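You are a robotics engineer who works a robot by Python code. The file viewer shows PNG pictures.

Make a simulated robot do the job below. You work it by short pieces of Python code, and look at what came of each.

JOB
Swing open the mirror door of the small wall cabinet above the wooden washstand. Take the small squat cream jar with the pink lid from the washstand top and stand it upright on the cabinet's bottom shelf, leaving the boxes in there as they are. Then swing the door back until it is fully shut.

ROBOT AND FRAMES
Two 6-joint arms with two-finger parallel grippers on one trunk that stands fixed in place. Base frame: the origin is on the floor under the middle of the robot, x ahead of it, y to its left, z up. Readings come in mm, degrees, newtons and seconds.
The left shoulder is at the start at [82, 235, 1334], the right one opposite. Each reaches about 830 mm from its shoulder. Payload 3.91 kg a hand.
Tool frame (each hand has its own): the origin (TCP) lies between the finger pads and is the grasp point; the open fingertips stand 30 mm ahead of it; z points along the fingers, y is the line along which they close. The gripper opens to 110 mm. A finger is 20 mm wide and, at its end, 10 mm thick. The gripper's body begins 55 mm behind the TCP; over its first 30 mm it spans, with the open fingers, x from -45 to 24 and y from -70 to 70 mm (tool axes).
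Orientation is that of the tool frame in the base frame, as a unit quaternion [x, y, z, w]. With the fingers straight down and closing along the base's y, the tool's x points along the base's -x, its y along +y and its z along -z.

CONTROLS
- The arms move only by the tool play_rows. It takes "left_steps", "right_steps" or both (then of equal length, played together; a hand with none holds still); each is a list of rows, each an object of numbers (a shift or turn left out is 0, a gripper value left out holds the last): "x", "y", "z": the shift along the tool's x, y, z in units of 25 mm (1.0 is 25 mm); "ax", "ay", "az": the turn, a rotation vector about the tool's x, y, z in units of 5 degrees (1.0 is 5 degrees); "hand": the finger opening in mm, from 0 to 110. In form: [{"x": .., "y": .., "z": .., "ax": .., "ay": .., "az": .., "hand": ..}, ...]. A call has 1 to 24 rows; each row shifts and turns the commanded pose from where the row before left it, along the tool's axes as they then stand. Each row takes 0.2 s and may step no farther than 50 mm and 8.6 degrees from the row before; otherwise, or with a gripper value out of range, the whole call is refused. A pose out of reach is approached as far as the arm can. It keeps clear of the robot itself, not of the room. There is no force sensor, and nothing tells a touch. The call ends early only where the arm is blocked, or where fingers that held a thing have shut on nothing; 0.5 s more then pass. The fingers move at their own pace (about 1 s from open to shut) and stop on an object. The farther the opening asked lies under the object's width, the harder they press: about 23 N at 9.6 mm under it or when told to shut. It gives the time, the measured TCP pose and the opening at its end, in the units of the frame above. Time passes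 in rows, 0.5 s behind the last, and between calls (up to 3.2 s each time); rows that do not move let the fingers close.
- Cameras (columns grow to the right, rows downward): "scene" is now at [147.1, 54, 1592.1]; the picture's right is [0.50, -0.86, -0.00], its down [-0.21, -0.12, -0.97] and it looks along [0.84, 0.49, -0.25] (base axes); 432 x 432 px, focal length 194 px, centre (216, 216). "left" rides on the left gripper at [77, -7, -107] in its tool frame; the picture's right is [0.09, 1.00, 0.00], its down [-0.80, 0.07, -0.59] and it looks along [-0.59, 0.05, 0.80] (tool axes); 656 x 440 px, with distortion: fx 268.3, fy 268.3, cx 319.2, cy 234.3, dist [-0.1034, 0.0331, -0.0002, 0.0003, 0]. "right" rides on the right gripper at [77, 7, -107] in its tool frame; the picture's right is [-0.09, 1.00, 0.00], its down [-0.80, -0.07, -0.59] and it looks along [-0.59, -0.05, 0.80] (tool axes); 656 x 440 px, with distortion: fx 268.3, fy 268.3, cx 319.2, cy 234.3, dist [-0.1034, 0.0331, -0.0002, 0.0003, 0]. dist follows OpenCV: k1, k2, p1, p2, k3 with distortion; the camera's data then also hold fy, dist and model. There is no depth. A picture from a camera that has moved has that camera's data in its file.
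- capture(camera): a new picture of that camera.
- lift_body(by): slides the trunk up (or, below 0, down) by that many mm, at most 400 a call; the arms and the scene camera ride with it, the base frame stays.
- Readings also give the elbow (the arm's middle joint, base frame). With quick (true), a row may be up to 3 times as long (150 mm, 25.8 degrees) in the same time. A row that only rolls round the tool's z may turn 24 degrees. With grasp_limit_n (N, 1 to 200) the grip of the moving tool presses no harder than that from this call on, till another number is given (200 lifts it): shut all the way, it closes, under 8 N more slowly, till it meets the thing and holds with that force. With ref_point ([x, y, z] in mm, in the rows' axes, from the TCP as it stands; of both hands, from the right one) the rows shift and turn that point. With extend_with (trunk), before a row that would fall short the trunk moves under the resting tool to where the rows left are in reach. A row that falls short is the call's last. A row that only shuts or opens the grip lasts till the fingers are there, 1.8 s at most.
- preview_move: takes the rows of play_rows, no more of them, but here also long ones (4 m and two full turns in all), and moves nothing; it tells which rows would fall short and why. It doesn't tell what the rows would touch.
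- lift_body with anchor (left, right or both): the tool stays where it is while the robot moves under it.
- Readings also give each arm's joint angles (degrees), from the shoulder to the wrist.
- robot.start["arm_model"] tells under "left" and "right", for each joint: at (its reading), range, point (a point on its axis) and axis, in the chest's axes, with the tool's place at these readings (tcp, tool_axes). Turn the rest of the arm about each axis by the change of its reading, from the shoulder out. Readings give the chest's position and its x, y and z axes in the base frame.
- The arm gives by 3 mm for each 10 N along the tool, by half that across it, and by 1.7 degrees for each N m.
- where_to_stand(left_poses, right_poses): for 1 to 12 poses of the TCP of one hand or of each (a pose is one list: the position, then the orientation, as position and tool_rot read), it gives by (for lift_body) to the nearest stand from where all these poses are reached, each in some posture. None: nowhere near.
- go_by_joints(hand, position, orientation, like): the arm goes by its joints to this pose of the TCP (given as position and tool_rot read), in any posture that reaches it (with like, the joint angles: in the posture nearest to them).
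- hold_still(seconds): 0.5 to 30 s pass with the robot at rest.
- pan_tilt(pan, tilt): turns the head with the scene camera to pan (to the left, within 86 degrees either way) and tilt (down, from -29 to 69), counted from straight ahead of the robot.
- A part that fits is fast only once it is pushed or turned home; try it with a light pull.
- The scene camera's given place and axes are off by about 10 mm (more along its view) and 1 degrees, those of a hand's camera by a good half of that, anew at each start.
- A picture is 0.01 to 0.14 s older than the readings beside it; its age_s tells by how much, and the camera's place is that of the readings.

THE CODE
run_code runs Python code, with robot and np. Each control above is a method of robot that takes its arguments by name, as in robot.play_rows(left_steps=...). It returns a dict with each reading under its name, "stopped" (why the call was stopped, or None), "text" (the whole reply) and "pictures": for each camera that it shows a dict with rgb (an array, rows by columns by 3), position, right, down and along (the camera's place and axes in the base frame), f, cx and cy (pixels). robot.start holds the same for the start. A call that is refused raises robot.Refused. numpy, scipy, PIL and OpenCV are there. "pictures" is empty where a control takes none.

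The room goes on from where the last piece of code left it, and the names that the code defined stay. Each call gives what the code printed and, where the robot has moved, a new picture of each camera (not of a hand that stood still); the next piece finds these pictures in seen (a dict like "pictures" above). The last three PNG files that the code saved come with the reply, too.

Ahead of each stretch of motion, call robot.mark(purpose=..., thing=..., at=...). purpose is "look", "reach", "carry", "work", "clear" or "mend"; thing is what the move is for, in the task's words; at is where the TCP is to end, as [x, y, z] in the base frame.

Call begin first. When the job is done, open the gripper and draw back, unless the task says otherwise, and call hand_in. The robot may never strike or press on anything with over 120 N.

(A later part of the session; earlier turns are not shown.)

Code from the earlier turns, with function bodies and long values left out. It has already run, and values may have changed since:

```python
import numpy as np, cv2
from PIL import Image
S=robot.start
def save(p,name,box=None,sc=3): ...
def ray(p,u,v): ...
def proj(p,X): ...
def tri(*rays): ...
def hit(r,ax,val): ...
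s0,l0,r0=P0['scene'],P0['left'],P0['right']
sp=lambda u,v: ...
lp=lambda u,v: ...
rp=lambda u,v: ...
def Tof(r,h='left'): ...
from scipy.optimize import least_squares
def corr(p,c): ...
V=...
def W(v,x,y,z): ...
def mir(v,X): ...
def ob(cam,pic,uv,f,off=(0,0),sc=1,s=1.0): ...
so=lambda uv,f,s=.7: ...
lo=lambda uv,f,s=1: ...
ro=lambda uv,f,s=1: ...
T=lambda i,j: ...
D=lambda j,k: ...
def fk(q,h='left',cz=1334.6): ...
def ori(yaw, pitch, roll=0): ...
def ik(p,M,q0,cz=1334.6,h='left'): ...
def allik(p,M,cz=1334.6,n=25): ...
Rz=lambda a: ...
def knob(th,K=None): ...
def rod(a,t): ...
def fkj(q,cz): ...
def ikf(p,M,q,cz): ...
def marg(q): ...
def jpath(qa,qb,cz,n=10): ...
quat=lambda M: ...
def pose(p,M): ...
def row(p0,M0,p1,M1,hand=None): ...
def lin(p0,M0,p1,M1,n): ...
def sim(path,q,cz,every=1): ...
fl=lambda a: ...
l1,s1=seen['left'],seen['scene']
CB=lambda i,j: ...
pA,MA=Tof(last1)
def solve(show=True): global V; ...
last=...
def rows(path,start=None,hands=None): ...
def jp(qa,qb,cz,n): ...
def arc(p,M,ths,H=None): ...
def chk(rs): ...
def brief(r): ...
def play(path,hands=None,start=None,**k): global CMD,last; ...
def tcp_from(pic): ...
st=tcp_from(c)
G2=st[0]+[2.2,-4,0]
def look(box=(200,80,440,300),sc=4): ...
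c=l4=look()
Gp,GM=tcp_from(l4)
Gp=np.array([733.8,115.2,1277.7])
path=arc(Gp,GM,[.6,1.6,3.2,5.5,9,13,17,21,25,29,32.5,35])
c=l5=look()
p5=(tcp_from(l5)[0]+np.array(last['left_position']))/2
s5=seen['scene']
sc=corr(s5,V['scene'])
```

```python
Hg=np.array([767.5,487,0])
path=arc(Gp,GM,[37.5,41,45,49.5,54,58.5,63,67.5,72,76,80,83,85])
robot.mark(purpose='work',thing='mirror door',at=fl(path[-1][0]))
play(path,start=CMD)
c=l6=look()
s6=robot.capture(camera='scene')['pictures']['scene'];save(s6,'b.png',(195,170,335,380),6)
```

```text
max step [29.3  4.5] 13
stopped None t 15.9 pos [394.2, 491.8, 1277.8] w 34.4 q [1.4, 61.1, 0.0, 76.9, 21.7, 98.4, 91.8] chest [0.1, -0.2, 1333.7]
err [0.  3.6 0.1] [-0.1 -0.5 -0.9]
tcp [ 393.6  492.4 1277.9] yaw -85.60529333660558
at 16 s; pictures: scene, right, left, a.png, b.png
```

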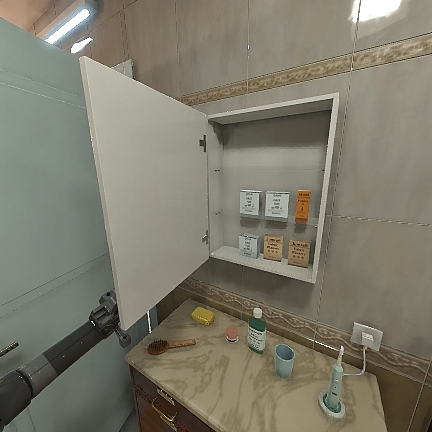

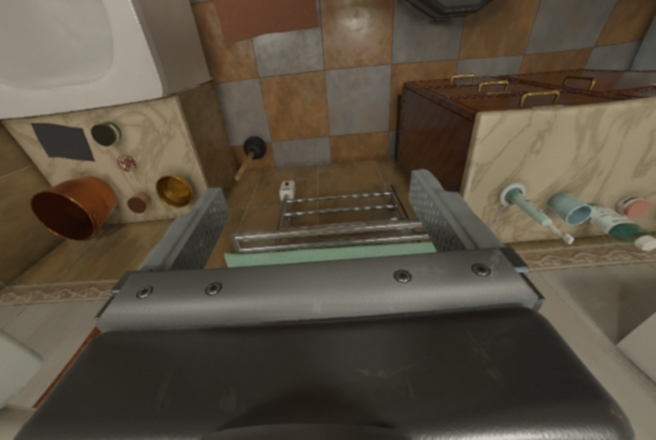

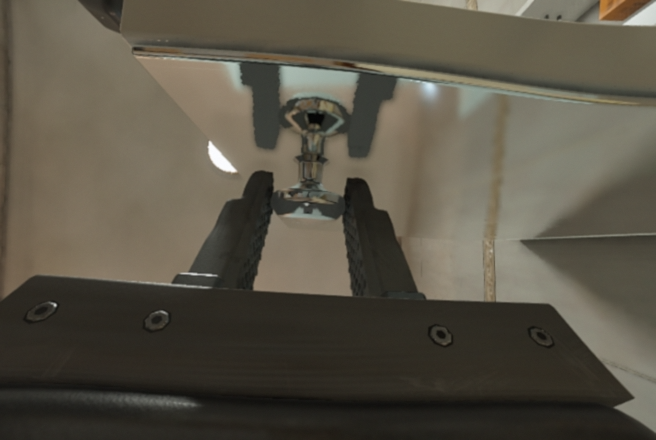

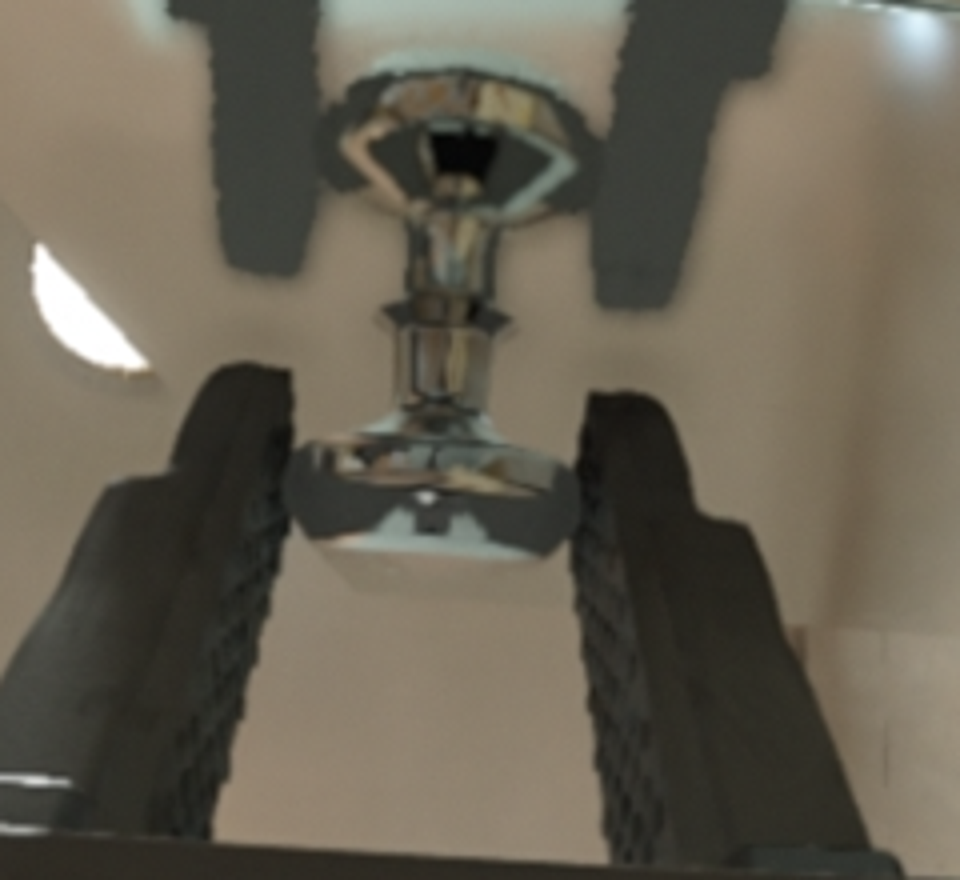

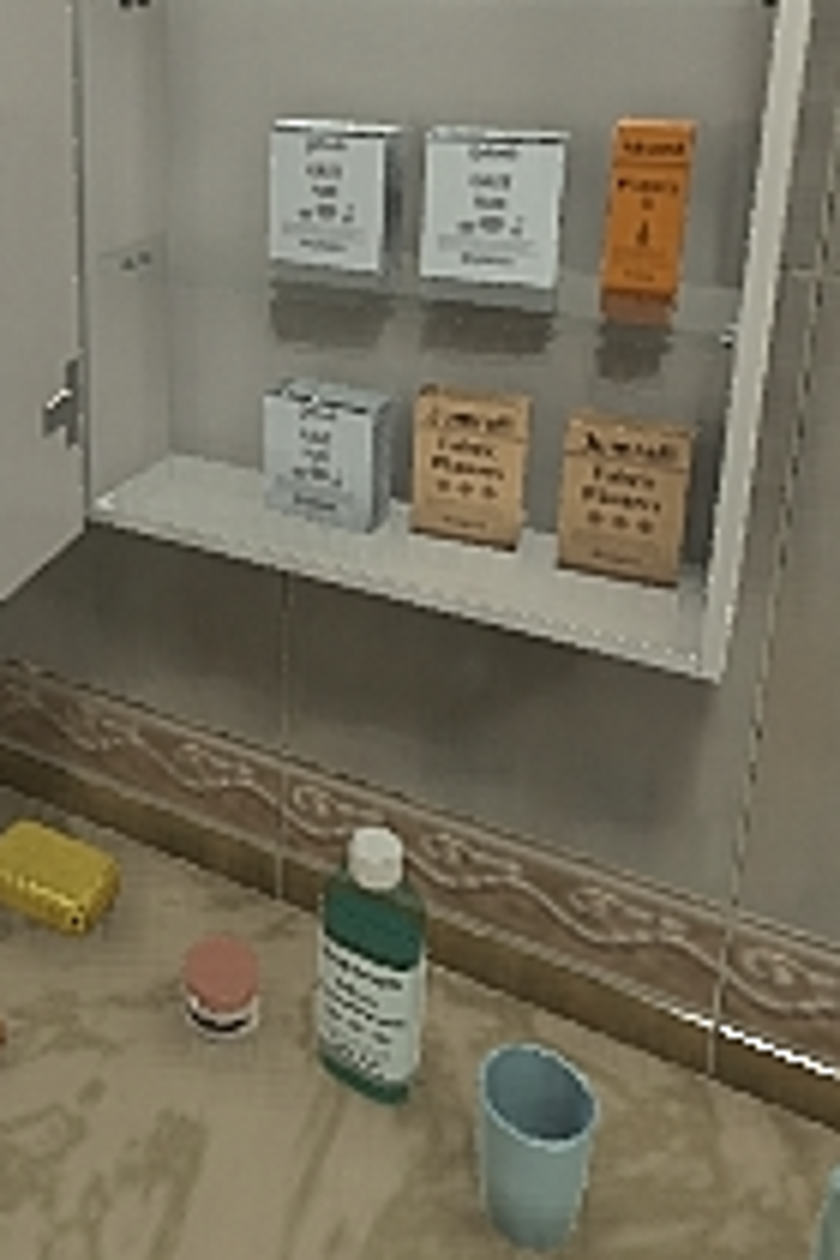

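```python
OPEN=tcp_from(l6);qopen=np.array(last['left_joint angles'])
sc=corr(s6,V['scene']);f=lambda u,v:ray(sc,195+u/6,170+v/6)
print('front edge',[hit(f(*uv),0,786.6) for uv in ((92,517),(88,527),(702,663),(720,682))])
for n,uv in dict(backleft=(172,453),b1l=(265,512),b1r=(370,535),b1rb=(388,515),b2l=(410,530),b2r=(515,549),b3l=(556,566),b3r=(675,587)).items(): print(n,hit(f(*uv),2,1236.5))
print('b1 top',hit(f(375,405),0,850))
print('glass',hit(f(100,255),1,471),hit(f(160,238),1,471),hit(f(125,263),1,471),hit(f(730,338),1,90))
print('jar lid',[hit(f(*uv),2,884) for uv in ((184,968),(259,972),(222,933),(222,1000))])
print('jar base',hit(f(226,1040),2,830),hit(f(226,1040),2,835))
print('bottle',[hit(f(*uv),2,830) for uv in ((320,1072),(345,1095),(405,1100))],'sponge',[hit(f(*uv),2,830) for uv in ((85,932),(118,897))],'brush',V['hb'])
save(s6,'a.png',(220,318,246,348),30)
save(l0,'b.png',(255,212,290,245),24)
save(r0,'c.png',(610,188,656,225),20)
```

```text
front edge [array([ 786.6,  476.4, 1221.3]), array([ 786.6,  480. , 1212.6]), array([ 786.6,   80.3, 1228. ]), array([ 786.6,   70.5, 1219.4])]
backleft [ 886.4  465.  1236.5]
b1l [ 825.7  358.7 1236.5]
b1r [ 828.   283.9 1236.5]
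b1rb [ 862.9  283.2 1236.5]
b2l [ 848.1  263.1 1236.5]
b2r [ 854.9  196.2 1236.5]
b3l [ 844.4  168.8 1236.5]
b3r [ 852.4  101.6 1236.5]
b1 top [ 850.   291.6 1319.5]
glass [ 794.7  471.  1413.8] [ 879.1  471.  1409.5] [ 827.9  471.  1401.2] [ 894.9   90.  1383.8]
jar lid [array([770.1, 392.3, 884. ]), array([794.6, 342.7, 884. ]), array([813.7, 382.4, 884. ]), array([759. , 355.6, 884. ])]
jar base [776.  360.1 830. ] [771.9 358.1 835. ]
bottle [array([786.4, 289.9, 830. ]), array([778.4, 268.1, 830. ]), array([795.9, 230.3, 830. ])] sponge [array([809.2, 505.8, 830. ]), array([855.6, 501.8, 830. ])] brush [685.  498.8 848.3]
at 16 s; pictures: a.png, b.png, c.png
```

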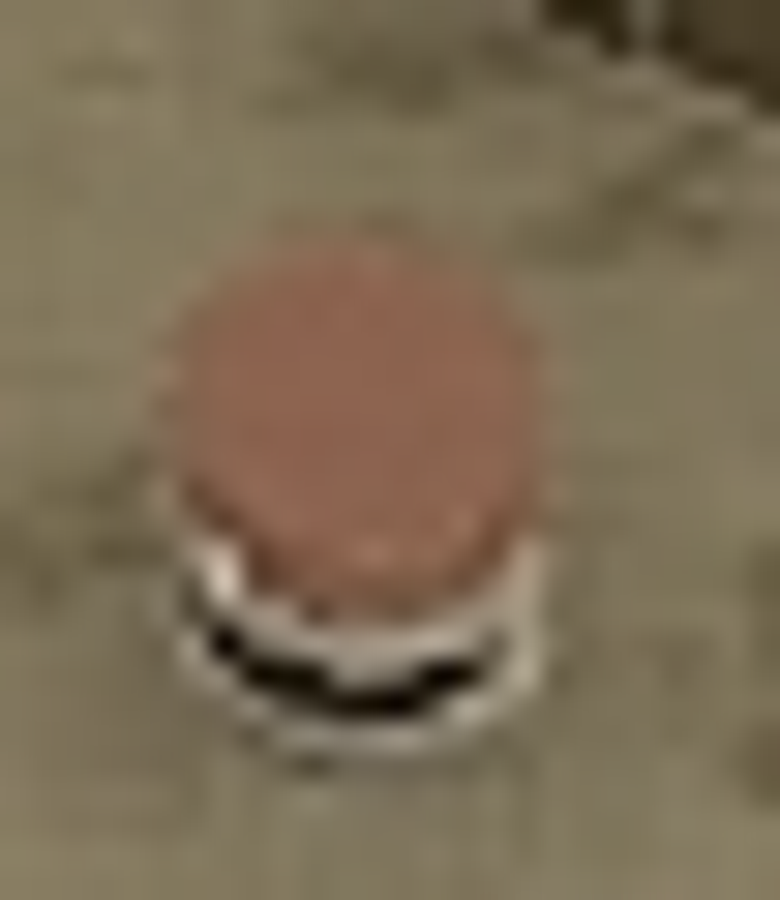

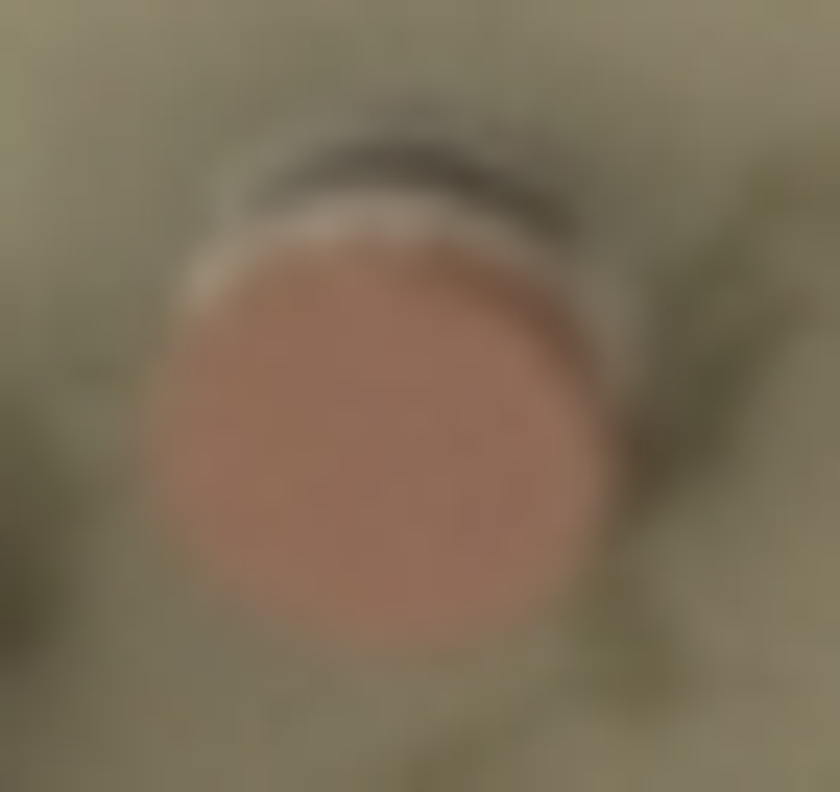

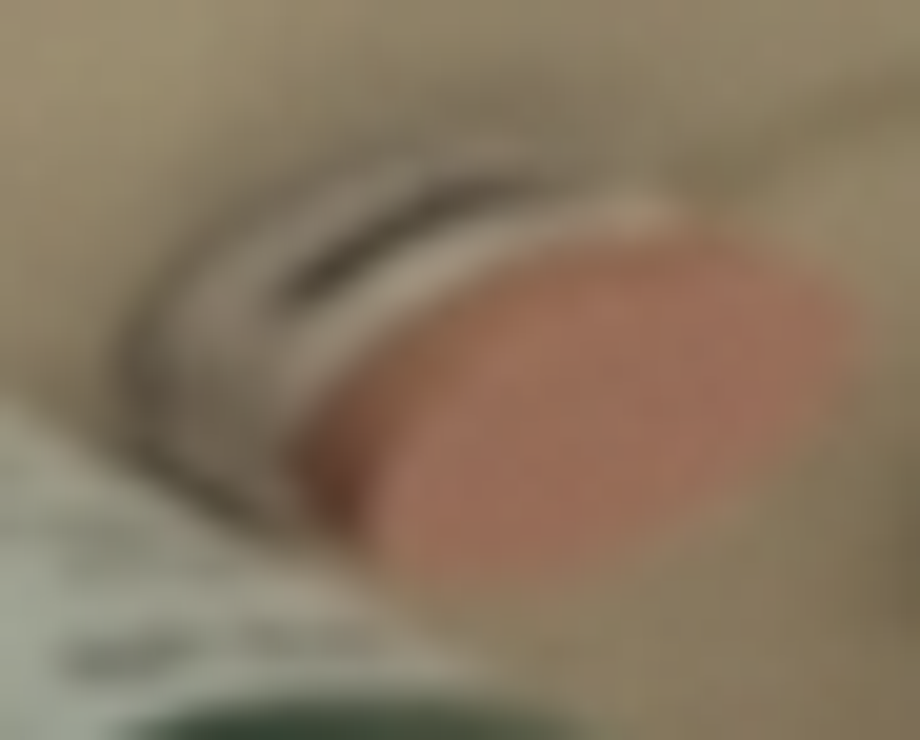

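```python
def toolray(pic,u,v):
    p,M=tcp_from(pic);o,d=ray(corr(pic,V['left']),u,v);return M.T@(o-p),M.T@d
print('cam',toolray(l6,0,0)[0])
for n,uv in dict(bodyL=(35,276),bodyR=(548,303),bodyR2=(634,398),step=(200+695/4,80+515/4),stepo=(200+748/4,80+525/4),base=(410,290),car=(422,293),tipo=(200+660/4,80+398/4)).items():
    r=toolray(l6,*uv);print(n,'x24',hit(r,0,24),'x10',hit(r,0,10),'z-55',hit(r,2,-55))
# outline overlay
def box(x0,x1,y0,y1,z0,z1): return np.array([[x,y,z] for x in (x0,x1) for y in (y0,y1) for z in (z0,z1)],float)
ED=[(i,j) for i in range(8) for j in range(i) if bin(i^j).count('1')==1]
Bc=np.array([[.09,1,0],[-.8,.07,-.59],[-.59,.05,.8]])
def parts(w):
    P=[box(-24,24,-56,56,-110,-55),box(-45,-24,-16,16,-95,-55),box(-16,16,-16,16,-16,16)@Bc+[77,-7,-107],box(-36,36,-36,36,-150,-110),box(-38,38,-45,45,-228,-152)]
    for s in (1,-1):
        P+=[box(-10,10,s*w/2,s*(w/2+10),8,30),box(-10,10,s*w/2,s*(w/2+14),-55,8)]
    return P
def draw(pic,cam,boxes,name,crop,sc):
    im=np.array(Image.fromarray(pic['rgb']).crop(crop).resize(((crop[2]-crop[0])*sc,(crop[3]-crop[1])*sc),Image.BICUBIC));c=corr(pic,V[cam])
    for b in boxes:
        u=((proj(c,b)-crop[:2])*sc).round().astype(int)
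        ed=ED if len(b)==8 else [(i,i+1) for i in range(len(b)-1)]
        for i,j in ed: cv2.line(im,tuple(map(int,u[i])),tuple(map(int,u[j])),(255,0,0),1)
    Image.fromarray(im).save(name)
p,M=Tof(S);draw(s0,'scene',[b@M.T+p for b in parts(110)],'a.png',(20,120,150,270),7)
draw(s1,'scene',[b@MA.T+pA for b in parts(110)],'b.png',(110,250,230,330),8)
```

```text
cam [ 63.4  -0.3 -88.7]
bodyL x24 [ 24.  -51.8 -55.6] x10 [ 10.  -70.1 -43.8] z-55 [ 23.3 -52.7 -55. ]
bodyR x24 [ 24.   51.9 -54.8] x10 [ 10.   70.5 -42.7] z-55 [ 24.2  51.6 -55. ]
bodyR2 x24 [ 24.   52.3 -73. ] x10 [ 10.   71.  -67.4] z-55 [-20.9 112.3 -55. ]
step x24 [ 24.   19.1 -21.6] x10 [10.  26.   2.3] z-55 [ 43.6   9.4 -55. ]
stepo x24 [ 24.   22.9 -22.4] x10 [10.  31.2  1.1] z-55 [ 43.3  11.5 -55. ]
base x24 [ 24.   21.5 -52.7] x10 [ 10.   29.3 -39.8] z-55 [ 26.5  20.1 -55. ]
car x24 [ 24.   23.9 -53.3] x10 [ 10.   32.5 -40.7] z-55 [ 25.9  22.7 -55. ]
tipo x24 [24.  19.3 -1.7] x10 [10.  26.2 29.2] z-55 [ 48.1   7.3 -55. ]
at 16 s; pictures: a.png, b.png
```

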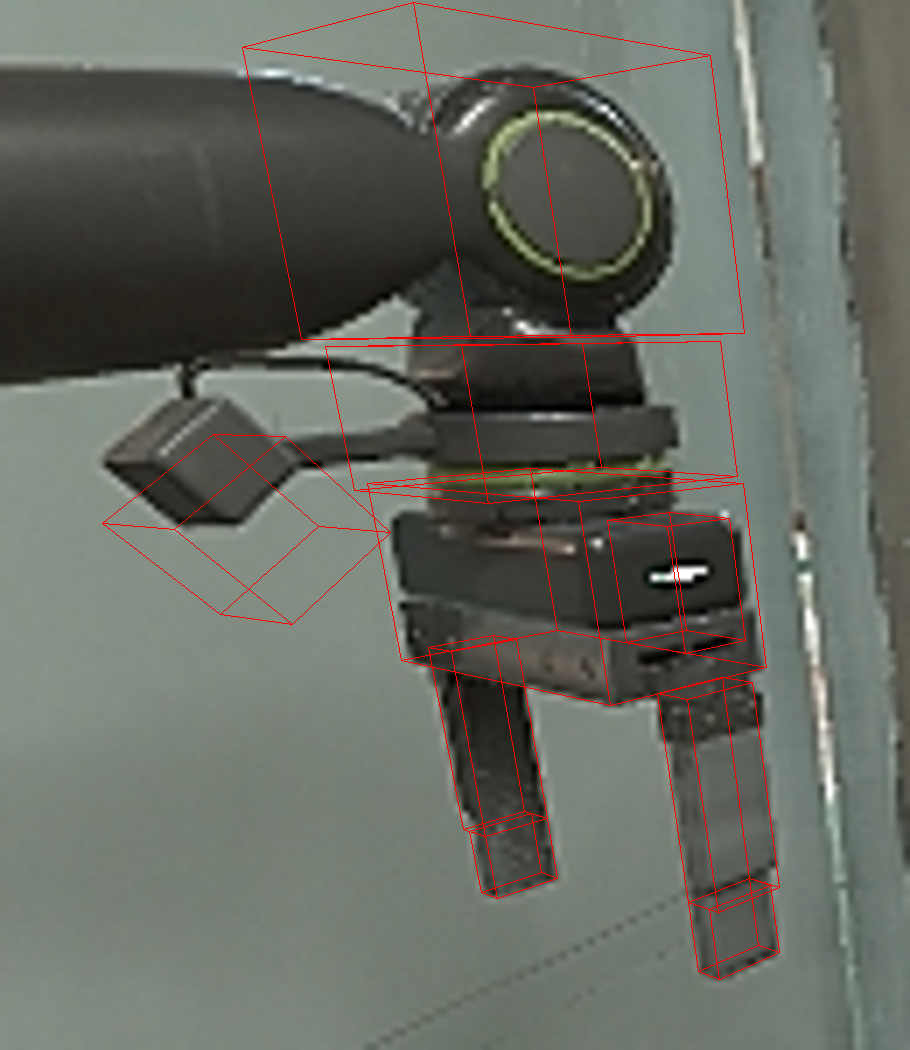

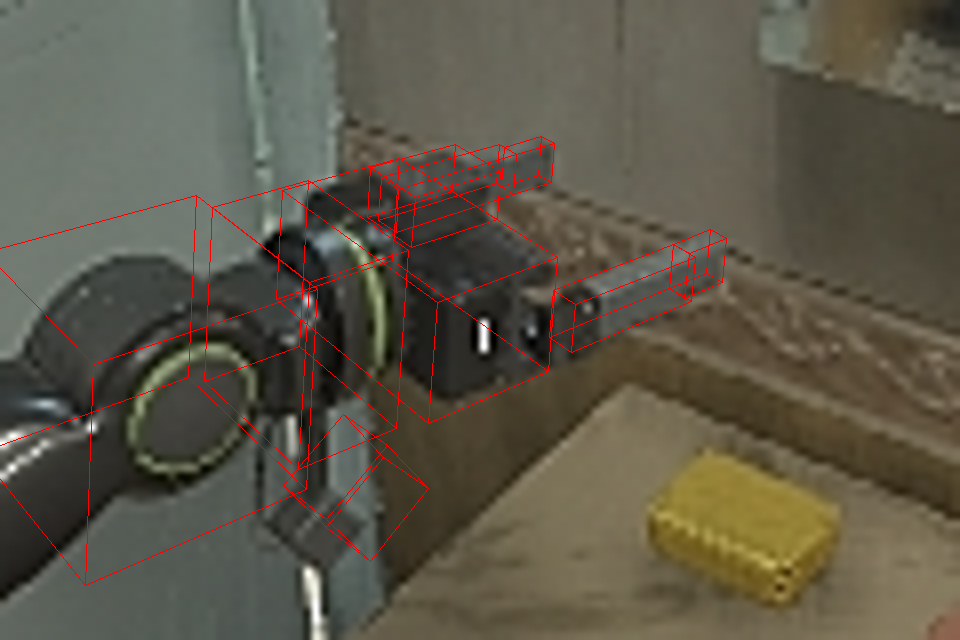

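```python
def parts(w):
    P=[box(-24,24,-54,54,-105,-55),box(-45,-24,-16,16,-95,-55),box(-14,14,-14,14,-14,16)@Bc+[85,-3,-121],box(-33,33,-33,33,-150,-105),box(-34,34,-45,45,-224,-156)]
    for s in (1,-1): P+=[box(-10,10,s*w/2,s*(w/2+10),3,30),box(-10,10,s*w/2,s*(w/2+15),-55,3)]
    return P
def cloud(w):
    return np.vstack([np.linspace(b[i],b[j],7) for b in parts(w) for i,j in ED])
def dbox(X,lo,hi):
    d=np.maximum(np.array(lo)-X,X-np.array(hi));return np.linalg.norm(np.maximum(d,0),axis=1)+np.minimum(d.max(1),0)
OBS={'table':([494,-166,0],[920,722,833]),'bottle':([772,222,830],[822,297,1030]),'cup':([712,98,830],[798,182,935]),'tooth':([700,-40,830],[730,0,1080]),
'sponge':([790,495,830],[860,600,878]),'brush':([560,490,830],[700,680,870]),'bottom':([786,73,1220],[918,488,1234]),'lwall':([786,472,1220],[918,488,1776]),
'glass':([792,88,1400],[918,472,1412]),'box1':([828,285,1234],[880,363,1330]),'box23':([850,100,1234],[890,268,1335]),'wall':([915,-2000,0],[1000,2000,2500])}
def clear(q,cz,w,th=85.5,extra=None,skip=()):
    p,M,_,P=fkj(q,cz);X=cloud(w)
    if extra is not None:X=np.vstack([X,extra])
    X=X@M.T+p;A=np.vstack([np.linspace(P[1],P[2],12),np.linspace(P[2],P[4],12)]);rad=np.r_[np.zeros(len(X)),np.full(12,52),np.linspace(52,40,12)];X=np.vstack([X,A])
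    o={k:(dbox(X,*b)-rad).min() for k,b in OBS.items() if k not in skip}
    Y=(X-Hg)@Rz(th).T+Hg;o['door']=(dbox(Y,[765,73,1220],[786,488,1776])-rad).min()
    return [(k,round(v)) for k,v in sorted(o.items(),key=lambda t:t[1])[:3]]
def sim(path,q,cz,w=80,th=85.5,extra=None):
    for i,(p,M) in enumerate(path):
        q,e=ikf(p,M,q,cz);print(i,np.round(p),np.round(q),round(e,1),clear(q,cz,w,th,extra))
    return q
po,Mo=OPEN
rel=[(po,Mo),(po-10*Mo[:,2],Mo),(po-25*Mo[:,2],Mo)]
qr=sim(rel,qopen,1334)
cz=1334-125
Mj=ori(3,38,180);J0=np.array([785,369,856.]);Gj=J0-15*Mj[:,2];prej=Gj+[-65,-3,65]
qj,e=ikf(prej,Mj,[41,25,0,68,23,-50,0],cz)
path=jp(qr,qj,cz,20);sim(path,qr,cz);print(chk(rows(path,(rel[-1][0]-[0,0,125],Mo))))
sim(lin(prej,Mj,Gj,Mj,3),qj,cz)
```

```text
0 [ 394.  492. 1278.] [ 1. 62.  0. 78. 22. 98. 91.] 0.1 [('door', 5), ('brush', 250), ('table', 259)]
1 [ 393.  499. 1270.] [  1.  61.   0.  76.  22. 100.  92.] 0.0 [('door', 12), ('brush', 244), ('table', 252)]
2 [ 393.  508. 1259.] [  2.  60.   0.  72.  21. 103.  94.] 0.0 [('door', 21), ('brush', 234), ('table', 241)]
0 [ 423.  506. 1135.] [ 3. 58.  0. 72. 21. 94. 89.] 0.0 [('door', 60), ('table', 117), ('brush', 139)]
1 [ 453.  504. 1134.] [ 5. 56.  0. 73. 21. 86. 85.] 0.0 [('door', 55), ('table', 110), ('brush', 131)]
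2 [ 482.  503. 1132.] [ 6. 55.  0. 74. 21. 78. 81.] 0.0 [('door', 53), ('table', 103), ('brush', 123)]
3 [ 511.  503. 1128.] [ 8. 53.  0. 74. 20. 70. 76.] 0.0 [('door', 54), ('table', 98), ('brush', 115)]
4 [ 539.  503. 1122.] [ 9. 51.  0. 75. 20. 62. 72.] 0.0 [('door', 57), ('table', 94), ('brush', 102)]
5 [ 565.  503. 1114.] [11. 50.  0. 75. 20. 53. 68.] 0.0 [('door', 63), ('brush', 90), ('table', 91)]
6 [ 590.  502. 1105.] [12. 48.  0. 76. 20. 45. 64.] 0.0 [('door', 72), ('brush', 81), ('table', 90)]
7 [ 613.  500. 1094.] [14. 46.  0. 76. 20. 37. 59.] 0.0 [('brush', 74), ('door', 83), ('table', 90)]
8 [ 634.  498. 1081.] [15. 44.  0. 77. 20. 29. 55.] 0.0 [('brush', 68), ('table', 91), ('door', 96)]
9 [ 653.  494. 1068.] [16. 43.  0. 77. 20. 21. 51.] 0.0 [('brush', 64), ('table', 92), ('door', 111)]
10 [ 670.  488. 1053.] [18. 41.  0. 78. 20. 12. 46.] 0.0 [('brush', 61), ('table', 85), ('door', 129)]
11 [ 685.  481. 1038.] [19. 39.  0. 78. 20.  4. 42.] 0.1 [('brush', 61), ('table', 78), ('door', 149)]
12 [ 697.  472. 1022.] [21. 38.  0. 79. 19. -4. 38.] 0.2 [('brush', 64), ('table', 72), ('bottle', 133)]
13 [ 707.  461. 1007.] [ 22.  36.   0.  79.  20. -12.  34.] 0.0 [('table', 68), ('brush', 70), ('sponge', 118)]
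14 [714. 448. 991.] [ 24.  34.   0.  80.  20. -20.  29.] 0.0 [('table', 66), ('brush', 78), ('sponge', 102)]
15 [718. 434. 977.] [ 25.  32.   0.  80.  20. -29.  25.] 0.0 [('table', 66), ('brush', 84), ('sponge', 89)]
16 [720. 418. 963.] [ 26.  31.   0.  81.  19. -37.  21.] 0.0 [('table', 69), ('bottle', 76), ('brush', 77)]
17 [718. 402. 950.] [ 28.  29.   0.  81.  19. -45.  16.] 0.0 [('bottle', 61), ('table', 73), ('brush', 74)]
18 [715. 384. 939.] [ 29.  27.   0.  82.  19. -53.  12.] 0.0 [('bottle', 45), ('brush', 76), ('table', 80)]
19 [708. 365. 930.] [ 31.  26.   0.  82.  19. -61.   8.] 0.0 [('bottle', 37), ('table', 71), ('brush', 84)]
(np.float64(30.53568370615669), np.float64(8.161986067428487))
0 [730. 366. 909.] [ 33.  24.   0.  74.  19. -56.   6.] 0.0 [('bottle', 23), ('table', 49), ('brush', 78)]
1 [752. 367. 887.] [ 36.  23.   0.  65.  19. -50.   3.] 0.0 [('bottle', 18), ('table', 28), ('brush', 77)]
2 [773. 368. 865.] [ 40.  21.   0.  53.  20. -43.  -0.] 0.0 [('table', 6), ('bottle', 16), ('sponge', 72)]
at 16 s; pictures: none, as the robot has not moved
```

```python
robot.mark(purpose='clear',thing='mirror door knob',at=fl(rel[-1][0]))
if play(rel,[80]*3,start=OPEN):
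    robot.mark(purpose='reach',thing='cream jar',at=fl(rel[-1][0]-[0,0,125]))
    last=robot.lift_body(by=-125);brief(last)
```

```text
max step [15.  0.] 3
stopped None t 18.4 pos [395.7, 510.4, 1254.9] w 79.4 q [2.8, 59.1, 0.0, 70.5, 20.0, 103.0, 94.2] chest [4.2, 0.4, 1334.5]
err [ 3.2  2.  -3.7] [-0.2  0.4  0.3]
stopped None t 20.5 pos [396.2, 510.6, 1130.7] w 79.4 q [2.9, 59.0, 0.0, 70.4, 19.9, 103.0, 94.2] chest [3.6, -0.5, 1210.0]
at 20 s; pictures: scene, right, left
```

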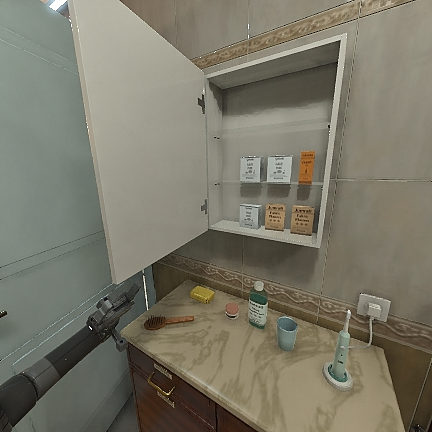

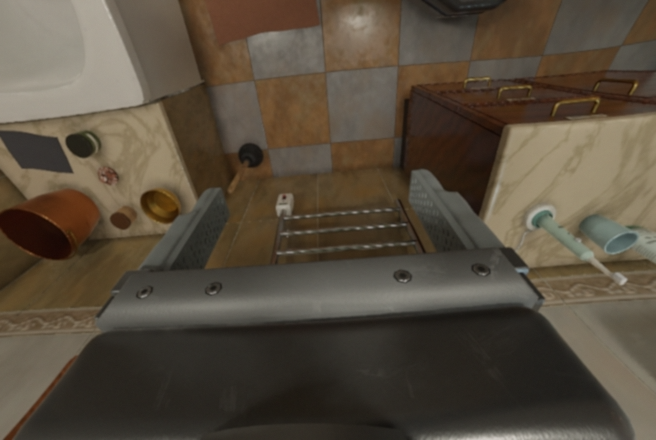

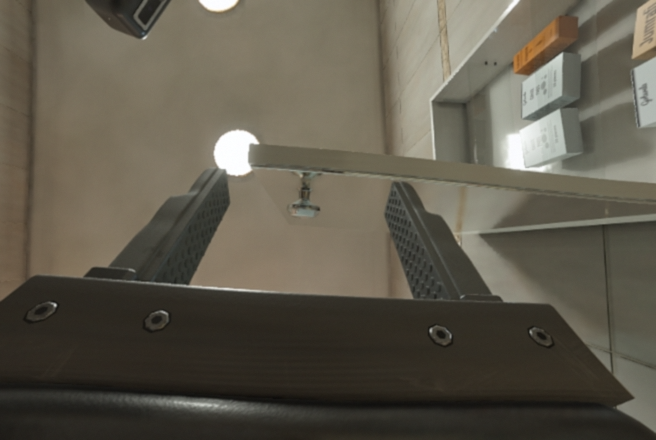

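```python
s7,l7=seen['scene'],seen['left'];cz=1210.;qunder=np.array(last['left_joint angles']);UNDER=Tof(last)
qr,_=ikf(*UNDER,qunder,cz);qj,e=ikf(prej,Mj,qj,cz)
path=jp(qr,qj,cz,21);path[-1]=(prej,Mj)
robot.mark(purpose='reach',thing='cream jar',at=fl(prej))
play(path,[82]*21)
l8=look((180,80,460,300),4)
```

```text
max step [29.1  7.7] 21
stopped None t 25.2 pos [708.1, 365.6, 931.9] w 82.8 q [30.6, 25.6, 0.0, 82.7, 19.1, -61.2, 8.2] chest [5.9, -1.3, 1210.5]
err [-0.1  0.2  1.7] [ 0.  -0.1  0.1]
tcp [708.1 364.  932.1] yaw 3.1279522270535773
at 25 s; pictures: scene, left, a.png
```

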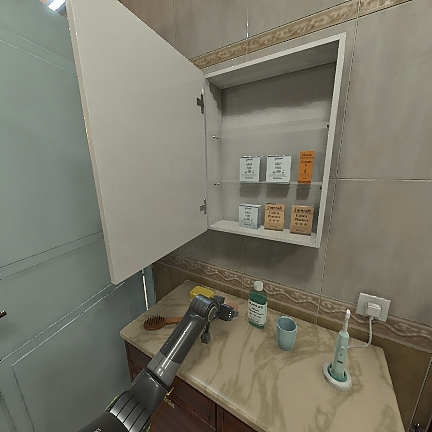

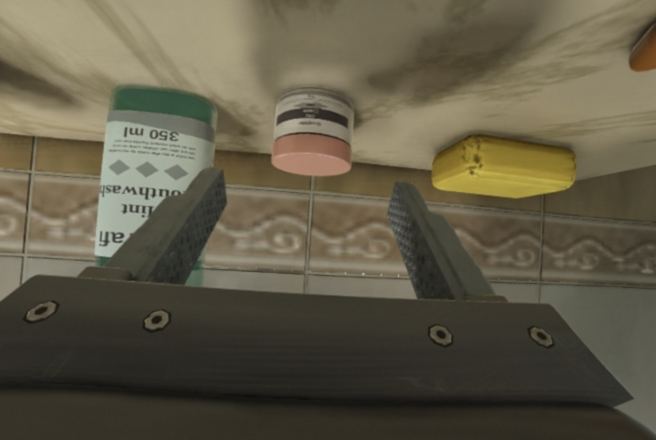

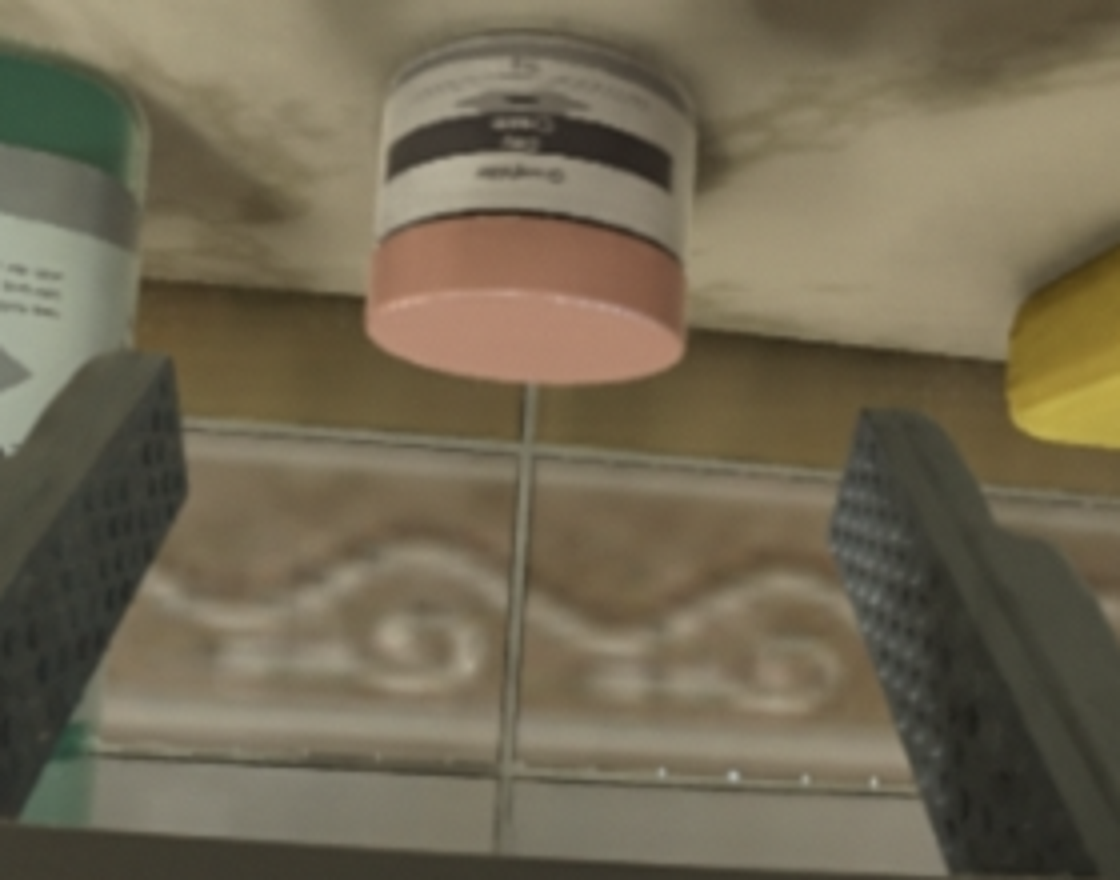

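```python
def circ(x,y,z,r,n=361):
    a=np.linspace(0,2*np.pi,n);return np.stack([x+r*np.cos(a),y+r*np.sin(a),np.full(n,z)],1)
def cdist(cam,C,uvs):
    u=proj(cam,C).astype(np.float32)*64
    return np.array([cv2.pointPolygonTest(u,(float(a)*64,float(b)*64),True)/64 for a,b in uvs])
lc=corr(l8,V['left'])
top=np.array([(365,328),(400,302),(460,292),(530,292),(600,303),(655,322),(687,349),(650,373),(560,385),(480,379),(405,359)])/4+[180,80]
bot=np.array([(400,66),(450,40),(530,27),(600,40),(660,72),(690,100)])/4+[180,80]
lid=np.array([(400,228),(460,214),(530,212),(600,222),(655,243)])/4+[180,80]
oth=[(corr(s6,V['scene']),(220+355/30,318+400/30)),(corr(l0,V['left']),(255+378/24,212+455/24)),(corr(r0,V['right']),(610+615/20,188+428/20))]
def res(x):
    X,Y,z0,z1,r,zl=x
    return np.concatenate([cdist(lc,circ(X,Y,z1,r),top),cdist(lc,circ(X,Y,z0,r-.5),bot),cdist(lc,circ(X,Y,zl,r),lid)]+[proj(c,[X,Y,z1])[0]-uv for c,uv in oth])
o=least_squares(res,[785,369,835,882,27.5,870],diff_step=1e-4);JAR=o.x;print(JAR,np.round(o.fun,1))
print('table back edge',[hit(ray(lc,180+u/4,80+v/4),0,917.7) for u,v in ((160,280),(350,294),(720,331),(1000,361))])
print('bottle edge',hit(ray(lc,180+148/4,80+130/4),0,797))
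draw(l8,'left',[circ(*JAR[:2],z,JAR[4],60) for z in JAR[[2,3,5]]],'a.png',(250,70,380,190),7)
save(s7,'b.png',(195,165,285,245),12)
```

```text
[784.9 368.6 843.7 885.5  27.9 873. ] [ 0.2  0.2 -0.2 -0.5 -0.3  0.1 -0.4  0.3 -0.5 -0.6 -0.  -0.   0.1 -0.9 -0.2  1.1  0.3  0.3  0.1 -0.2 -0.3  0.1  0.1 -0.5  0.  -0.2 -0.4 -0.7]
table back edge [array([917.7, 267.6, 838.9]), array([917.7, 323.5, 838.5]), array([917.7, 436. , 839.1]), array([917.7, 528.7, 838.7])]
bottle edge [797.  296.8 847.7]
at 25 s; pictures: a.png, b.png
```

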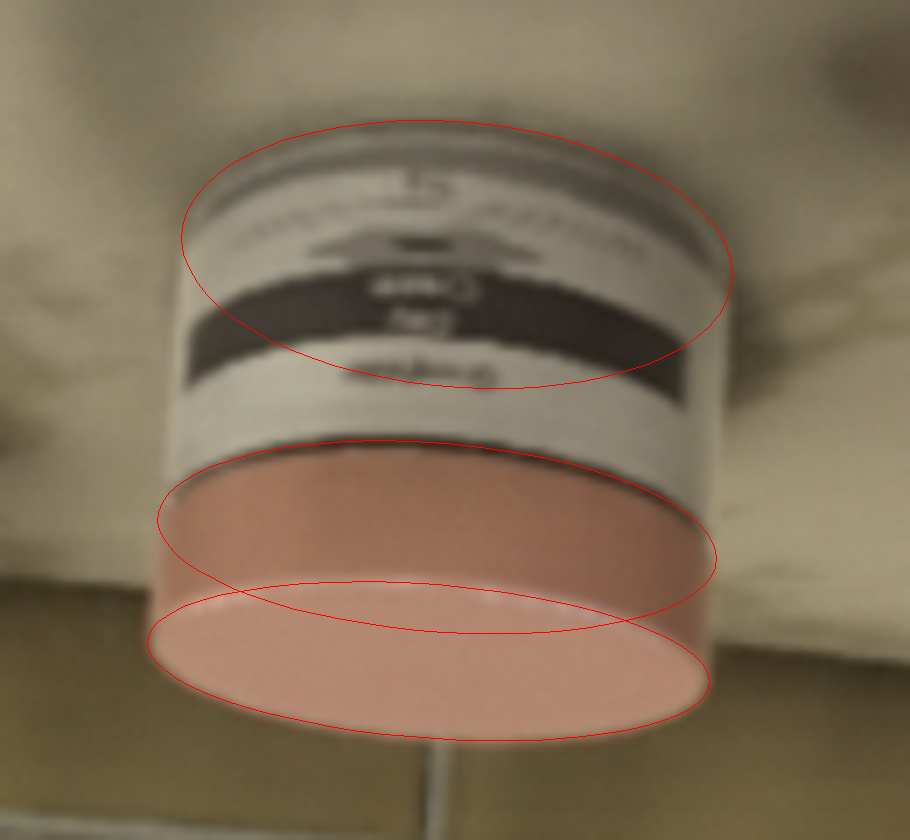

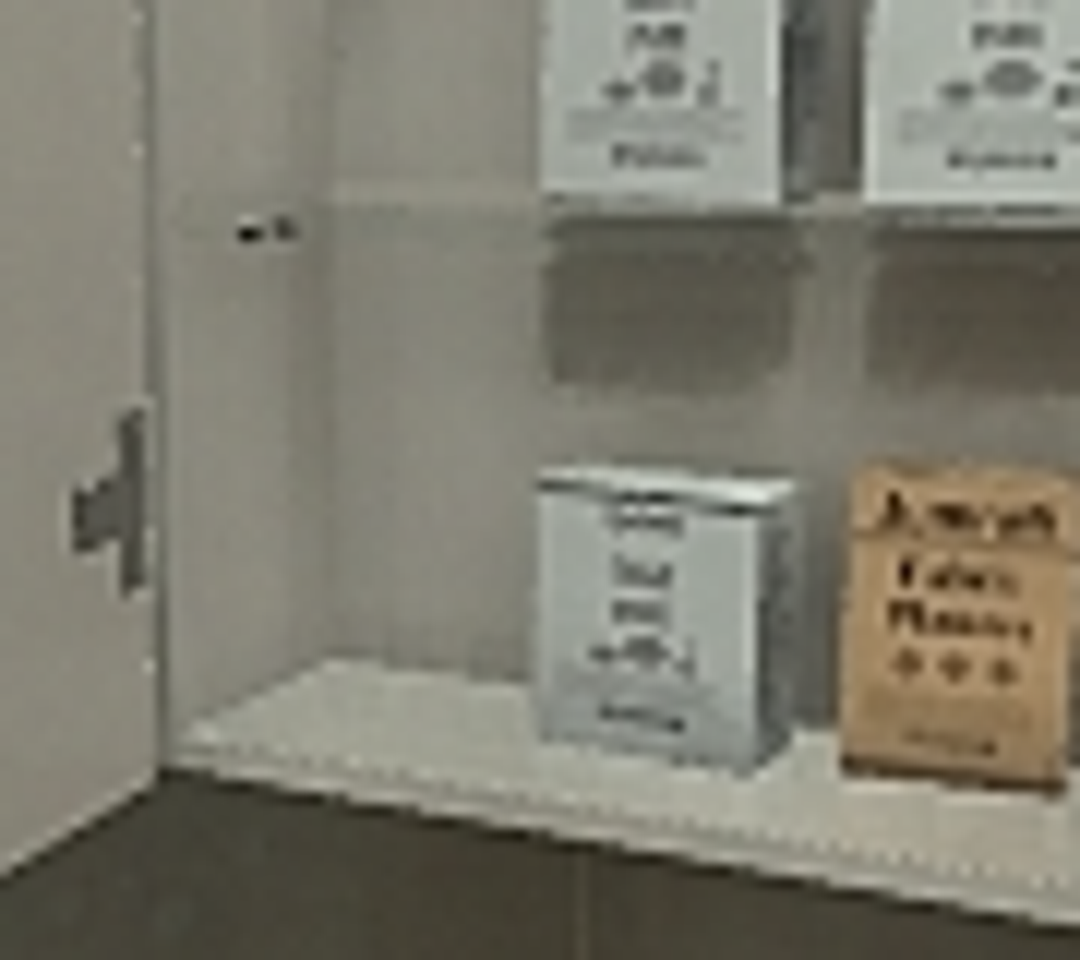

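```python
OBS['table']=([494,-166,0],[920,722,843])
J0=np.array([785,368.6,867.]);Gj=J0-14*Mj[:,2]
st=tcp_from(l8);st=((st[0]+np.array(last['left_position']))/2,st[1])
path=[(st[0]+(Gj-st[0])*t,Mj) for t in (.2,.45,.68,.85,.95,1)]
sim(path[-1:],last['left_joint angles'],cz)
robot.mark(purpose='reach',thing='cream jar',at=fl(Gj))
play(path,[78]*6,start=st)
l9=look(None)
draw(l9,'left',[circ(*JAR[:2],z,JAR[4],60) for z in JAR[[2,3,5]]],'a.png',(180,80,460,310),4)
```

```text
0 [774. 368. 876.] [ 40.  22.   0.  55.  20. -44.   0.] 0.0 [('table', 6), ('bottle', 16), ('sponge', 72)]
max step [21.7  0.3] 6
stopped None t 26.9 pos [773.9, 369.2, 871.1] w 77.6 q [40.3, 21.7, 0.0, 54.2, 19.9, -43.5, 0.1] chest [6.3, -1.2, 1210.5]
err [-0.1  1.2 -4.5] [0.2 0.  0. ]
tcp [773.7 367.5 873.5] yaw 3.0044623086107487
at 27 s; pictures: scene, left, a.png
```

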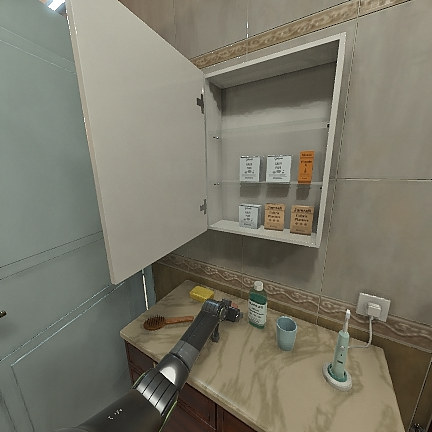

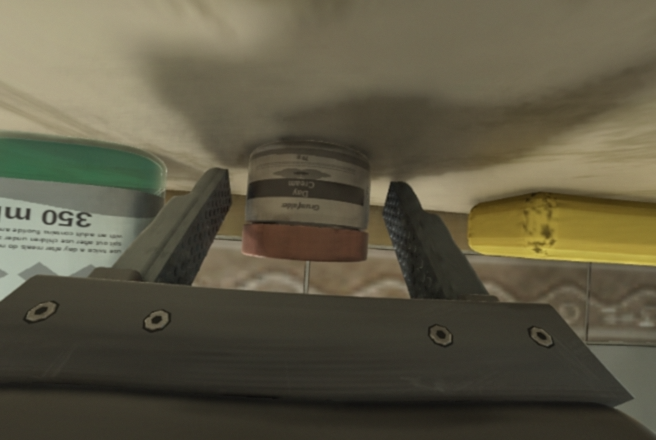

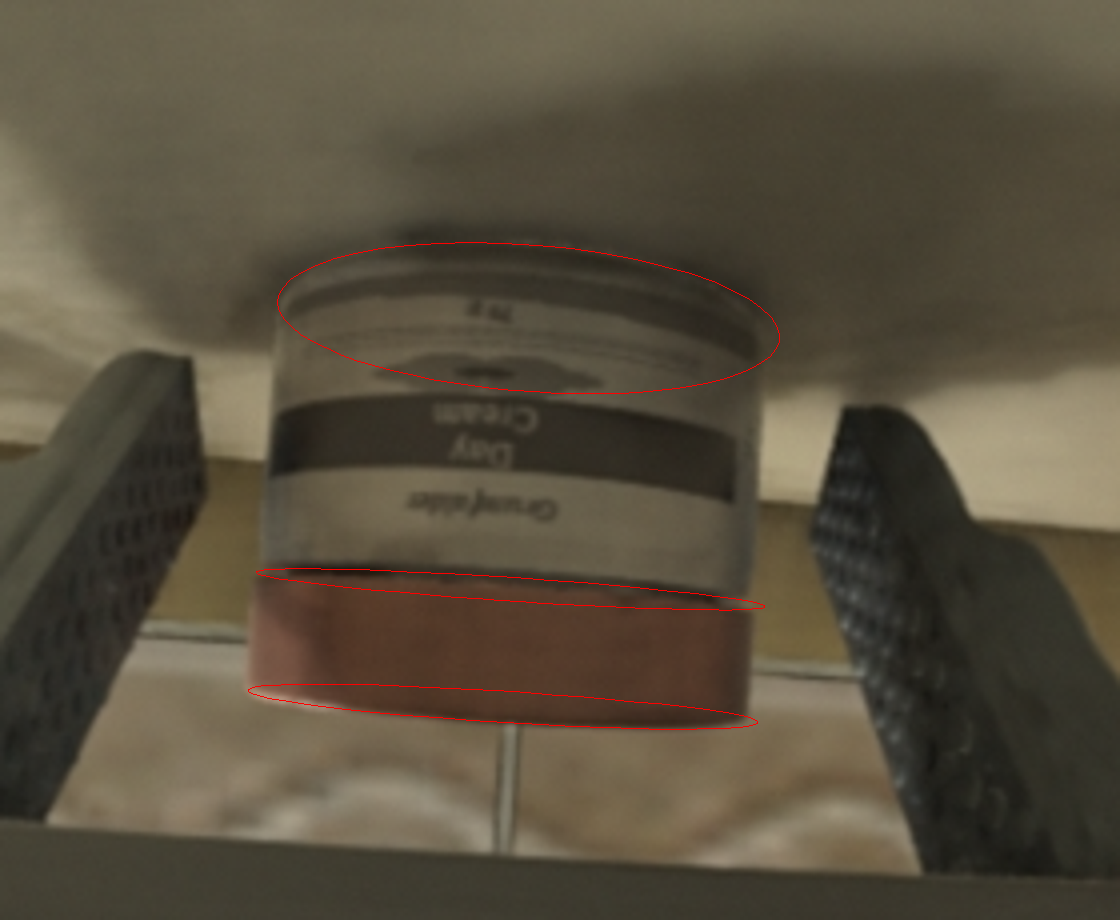

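```python
robot.mark(purpose='reach',thing='cream jar',at=fl(Gj))
last=robot.play_rows(left_steps=[{'hand':0}]);brief(last)
l10=look(None)
draw(l10,'left',[circ(*JAR[:2],z,JAR[4],60) for z in JAR[[2,3,5]]],'a.png',(180,80,460,310),4)
pg,Mg=tcp_from(l10)
s10=robot.capture(camera='scene')['pictures']['scene']
sc=corr(s7,V['scene']);f=lambda u,v:ray(sc,195+u/12,165+v/12)
print('edge top',[hit(f(*uv),0,786.6) for uv in ((180,742),(560,805),(1060,893))],'bottom',[hit(f(*uv),0,786.6) for uv in ((200,777),(560,838),(1060,926))])
for z in (1232,1235):
  print(z,[(n,hit(f(*uv),2,z)) for n,uv in dict(backleft=(330,657),b1l=(535,738),b1r=(748,776),b1rb=(790,742),b2l=(840,775),b2r=(1060,798)).items()])
print('door corner',hit(ray(sc,113,283),2,1220.5),hit(ray(sc,118,283.5),2,1220.5))
```

```text
stopped None t 28.6 pos [774.0, 370.2, 874.0] w 56.3 q [40.4, 21.8, 0.0, 54.0, 19.9, -43.6, -0.1] chest [6.0, -1.3, 1210.5]
tcp [773.2 369.3 872.1] yaw 3.0216262767311757
edge top [array([ 786.6,  474.1, 1228.4]), array([ 786.6,  332.8, 1228.9]), array([ 786.6,  180.8, 1227.9])] bottom [array([ 786.6,  466.2, 1217. ]), array([ 786.6,  332.6, 1218. ]), array([ 786.6,  180.1, 1218.1])]
1232 [('backleft', array([ 896.6,  475.6, 1232. ])), ('b1l', array([ 838.4,  364.4, 1232. ])), ('b1r', array([ 833.4,  287.9, 1232. ])), ('b1rb', array([ 874.9,  287.6, 1232. ])), ('b2l', array([ 848.4,  262.5, 1232. ])), ('b2r', array([ 858.6,  196.4, 1232. ]))]
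1235 [('backleft', array([ 887. ,  470.3, 1235. ])), ('b1l', array([ 829.5,  360.5, 1235. ])), ('b1r', array([ 824.6,  285. , 1235. ])), ('b1rb', array([ 865.6,  284.7, 1235. ])), ('b2l', array([ 839.4,  260. , 1235. ])), ('b2r', array([ 849.5,  194.7, 1235. ]))]
door corner [ 352.4  454.  1220.5] [ 356.8  442.5 1220.5]
at 29 s; pictures: scene, left, a.png
```

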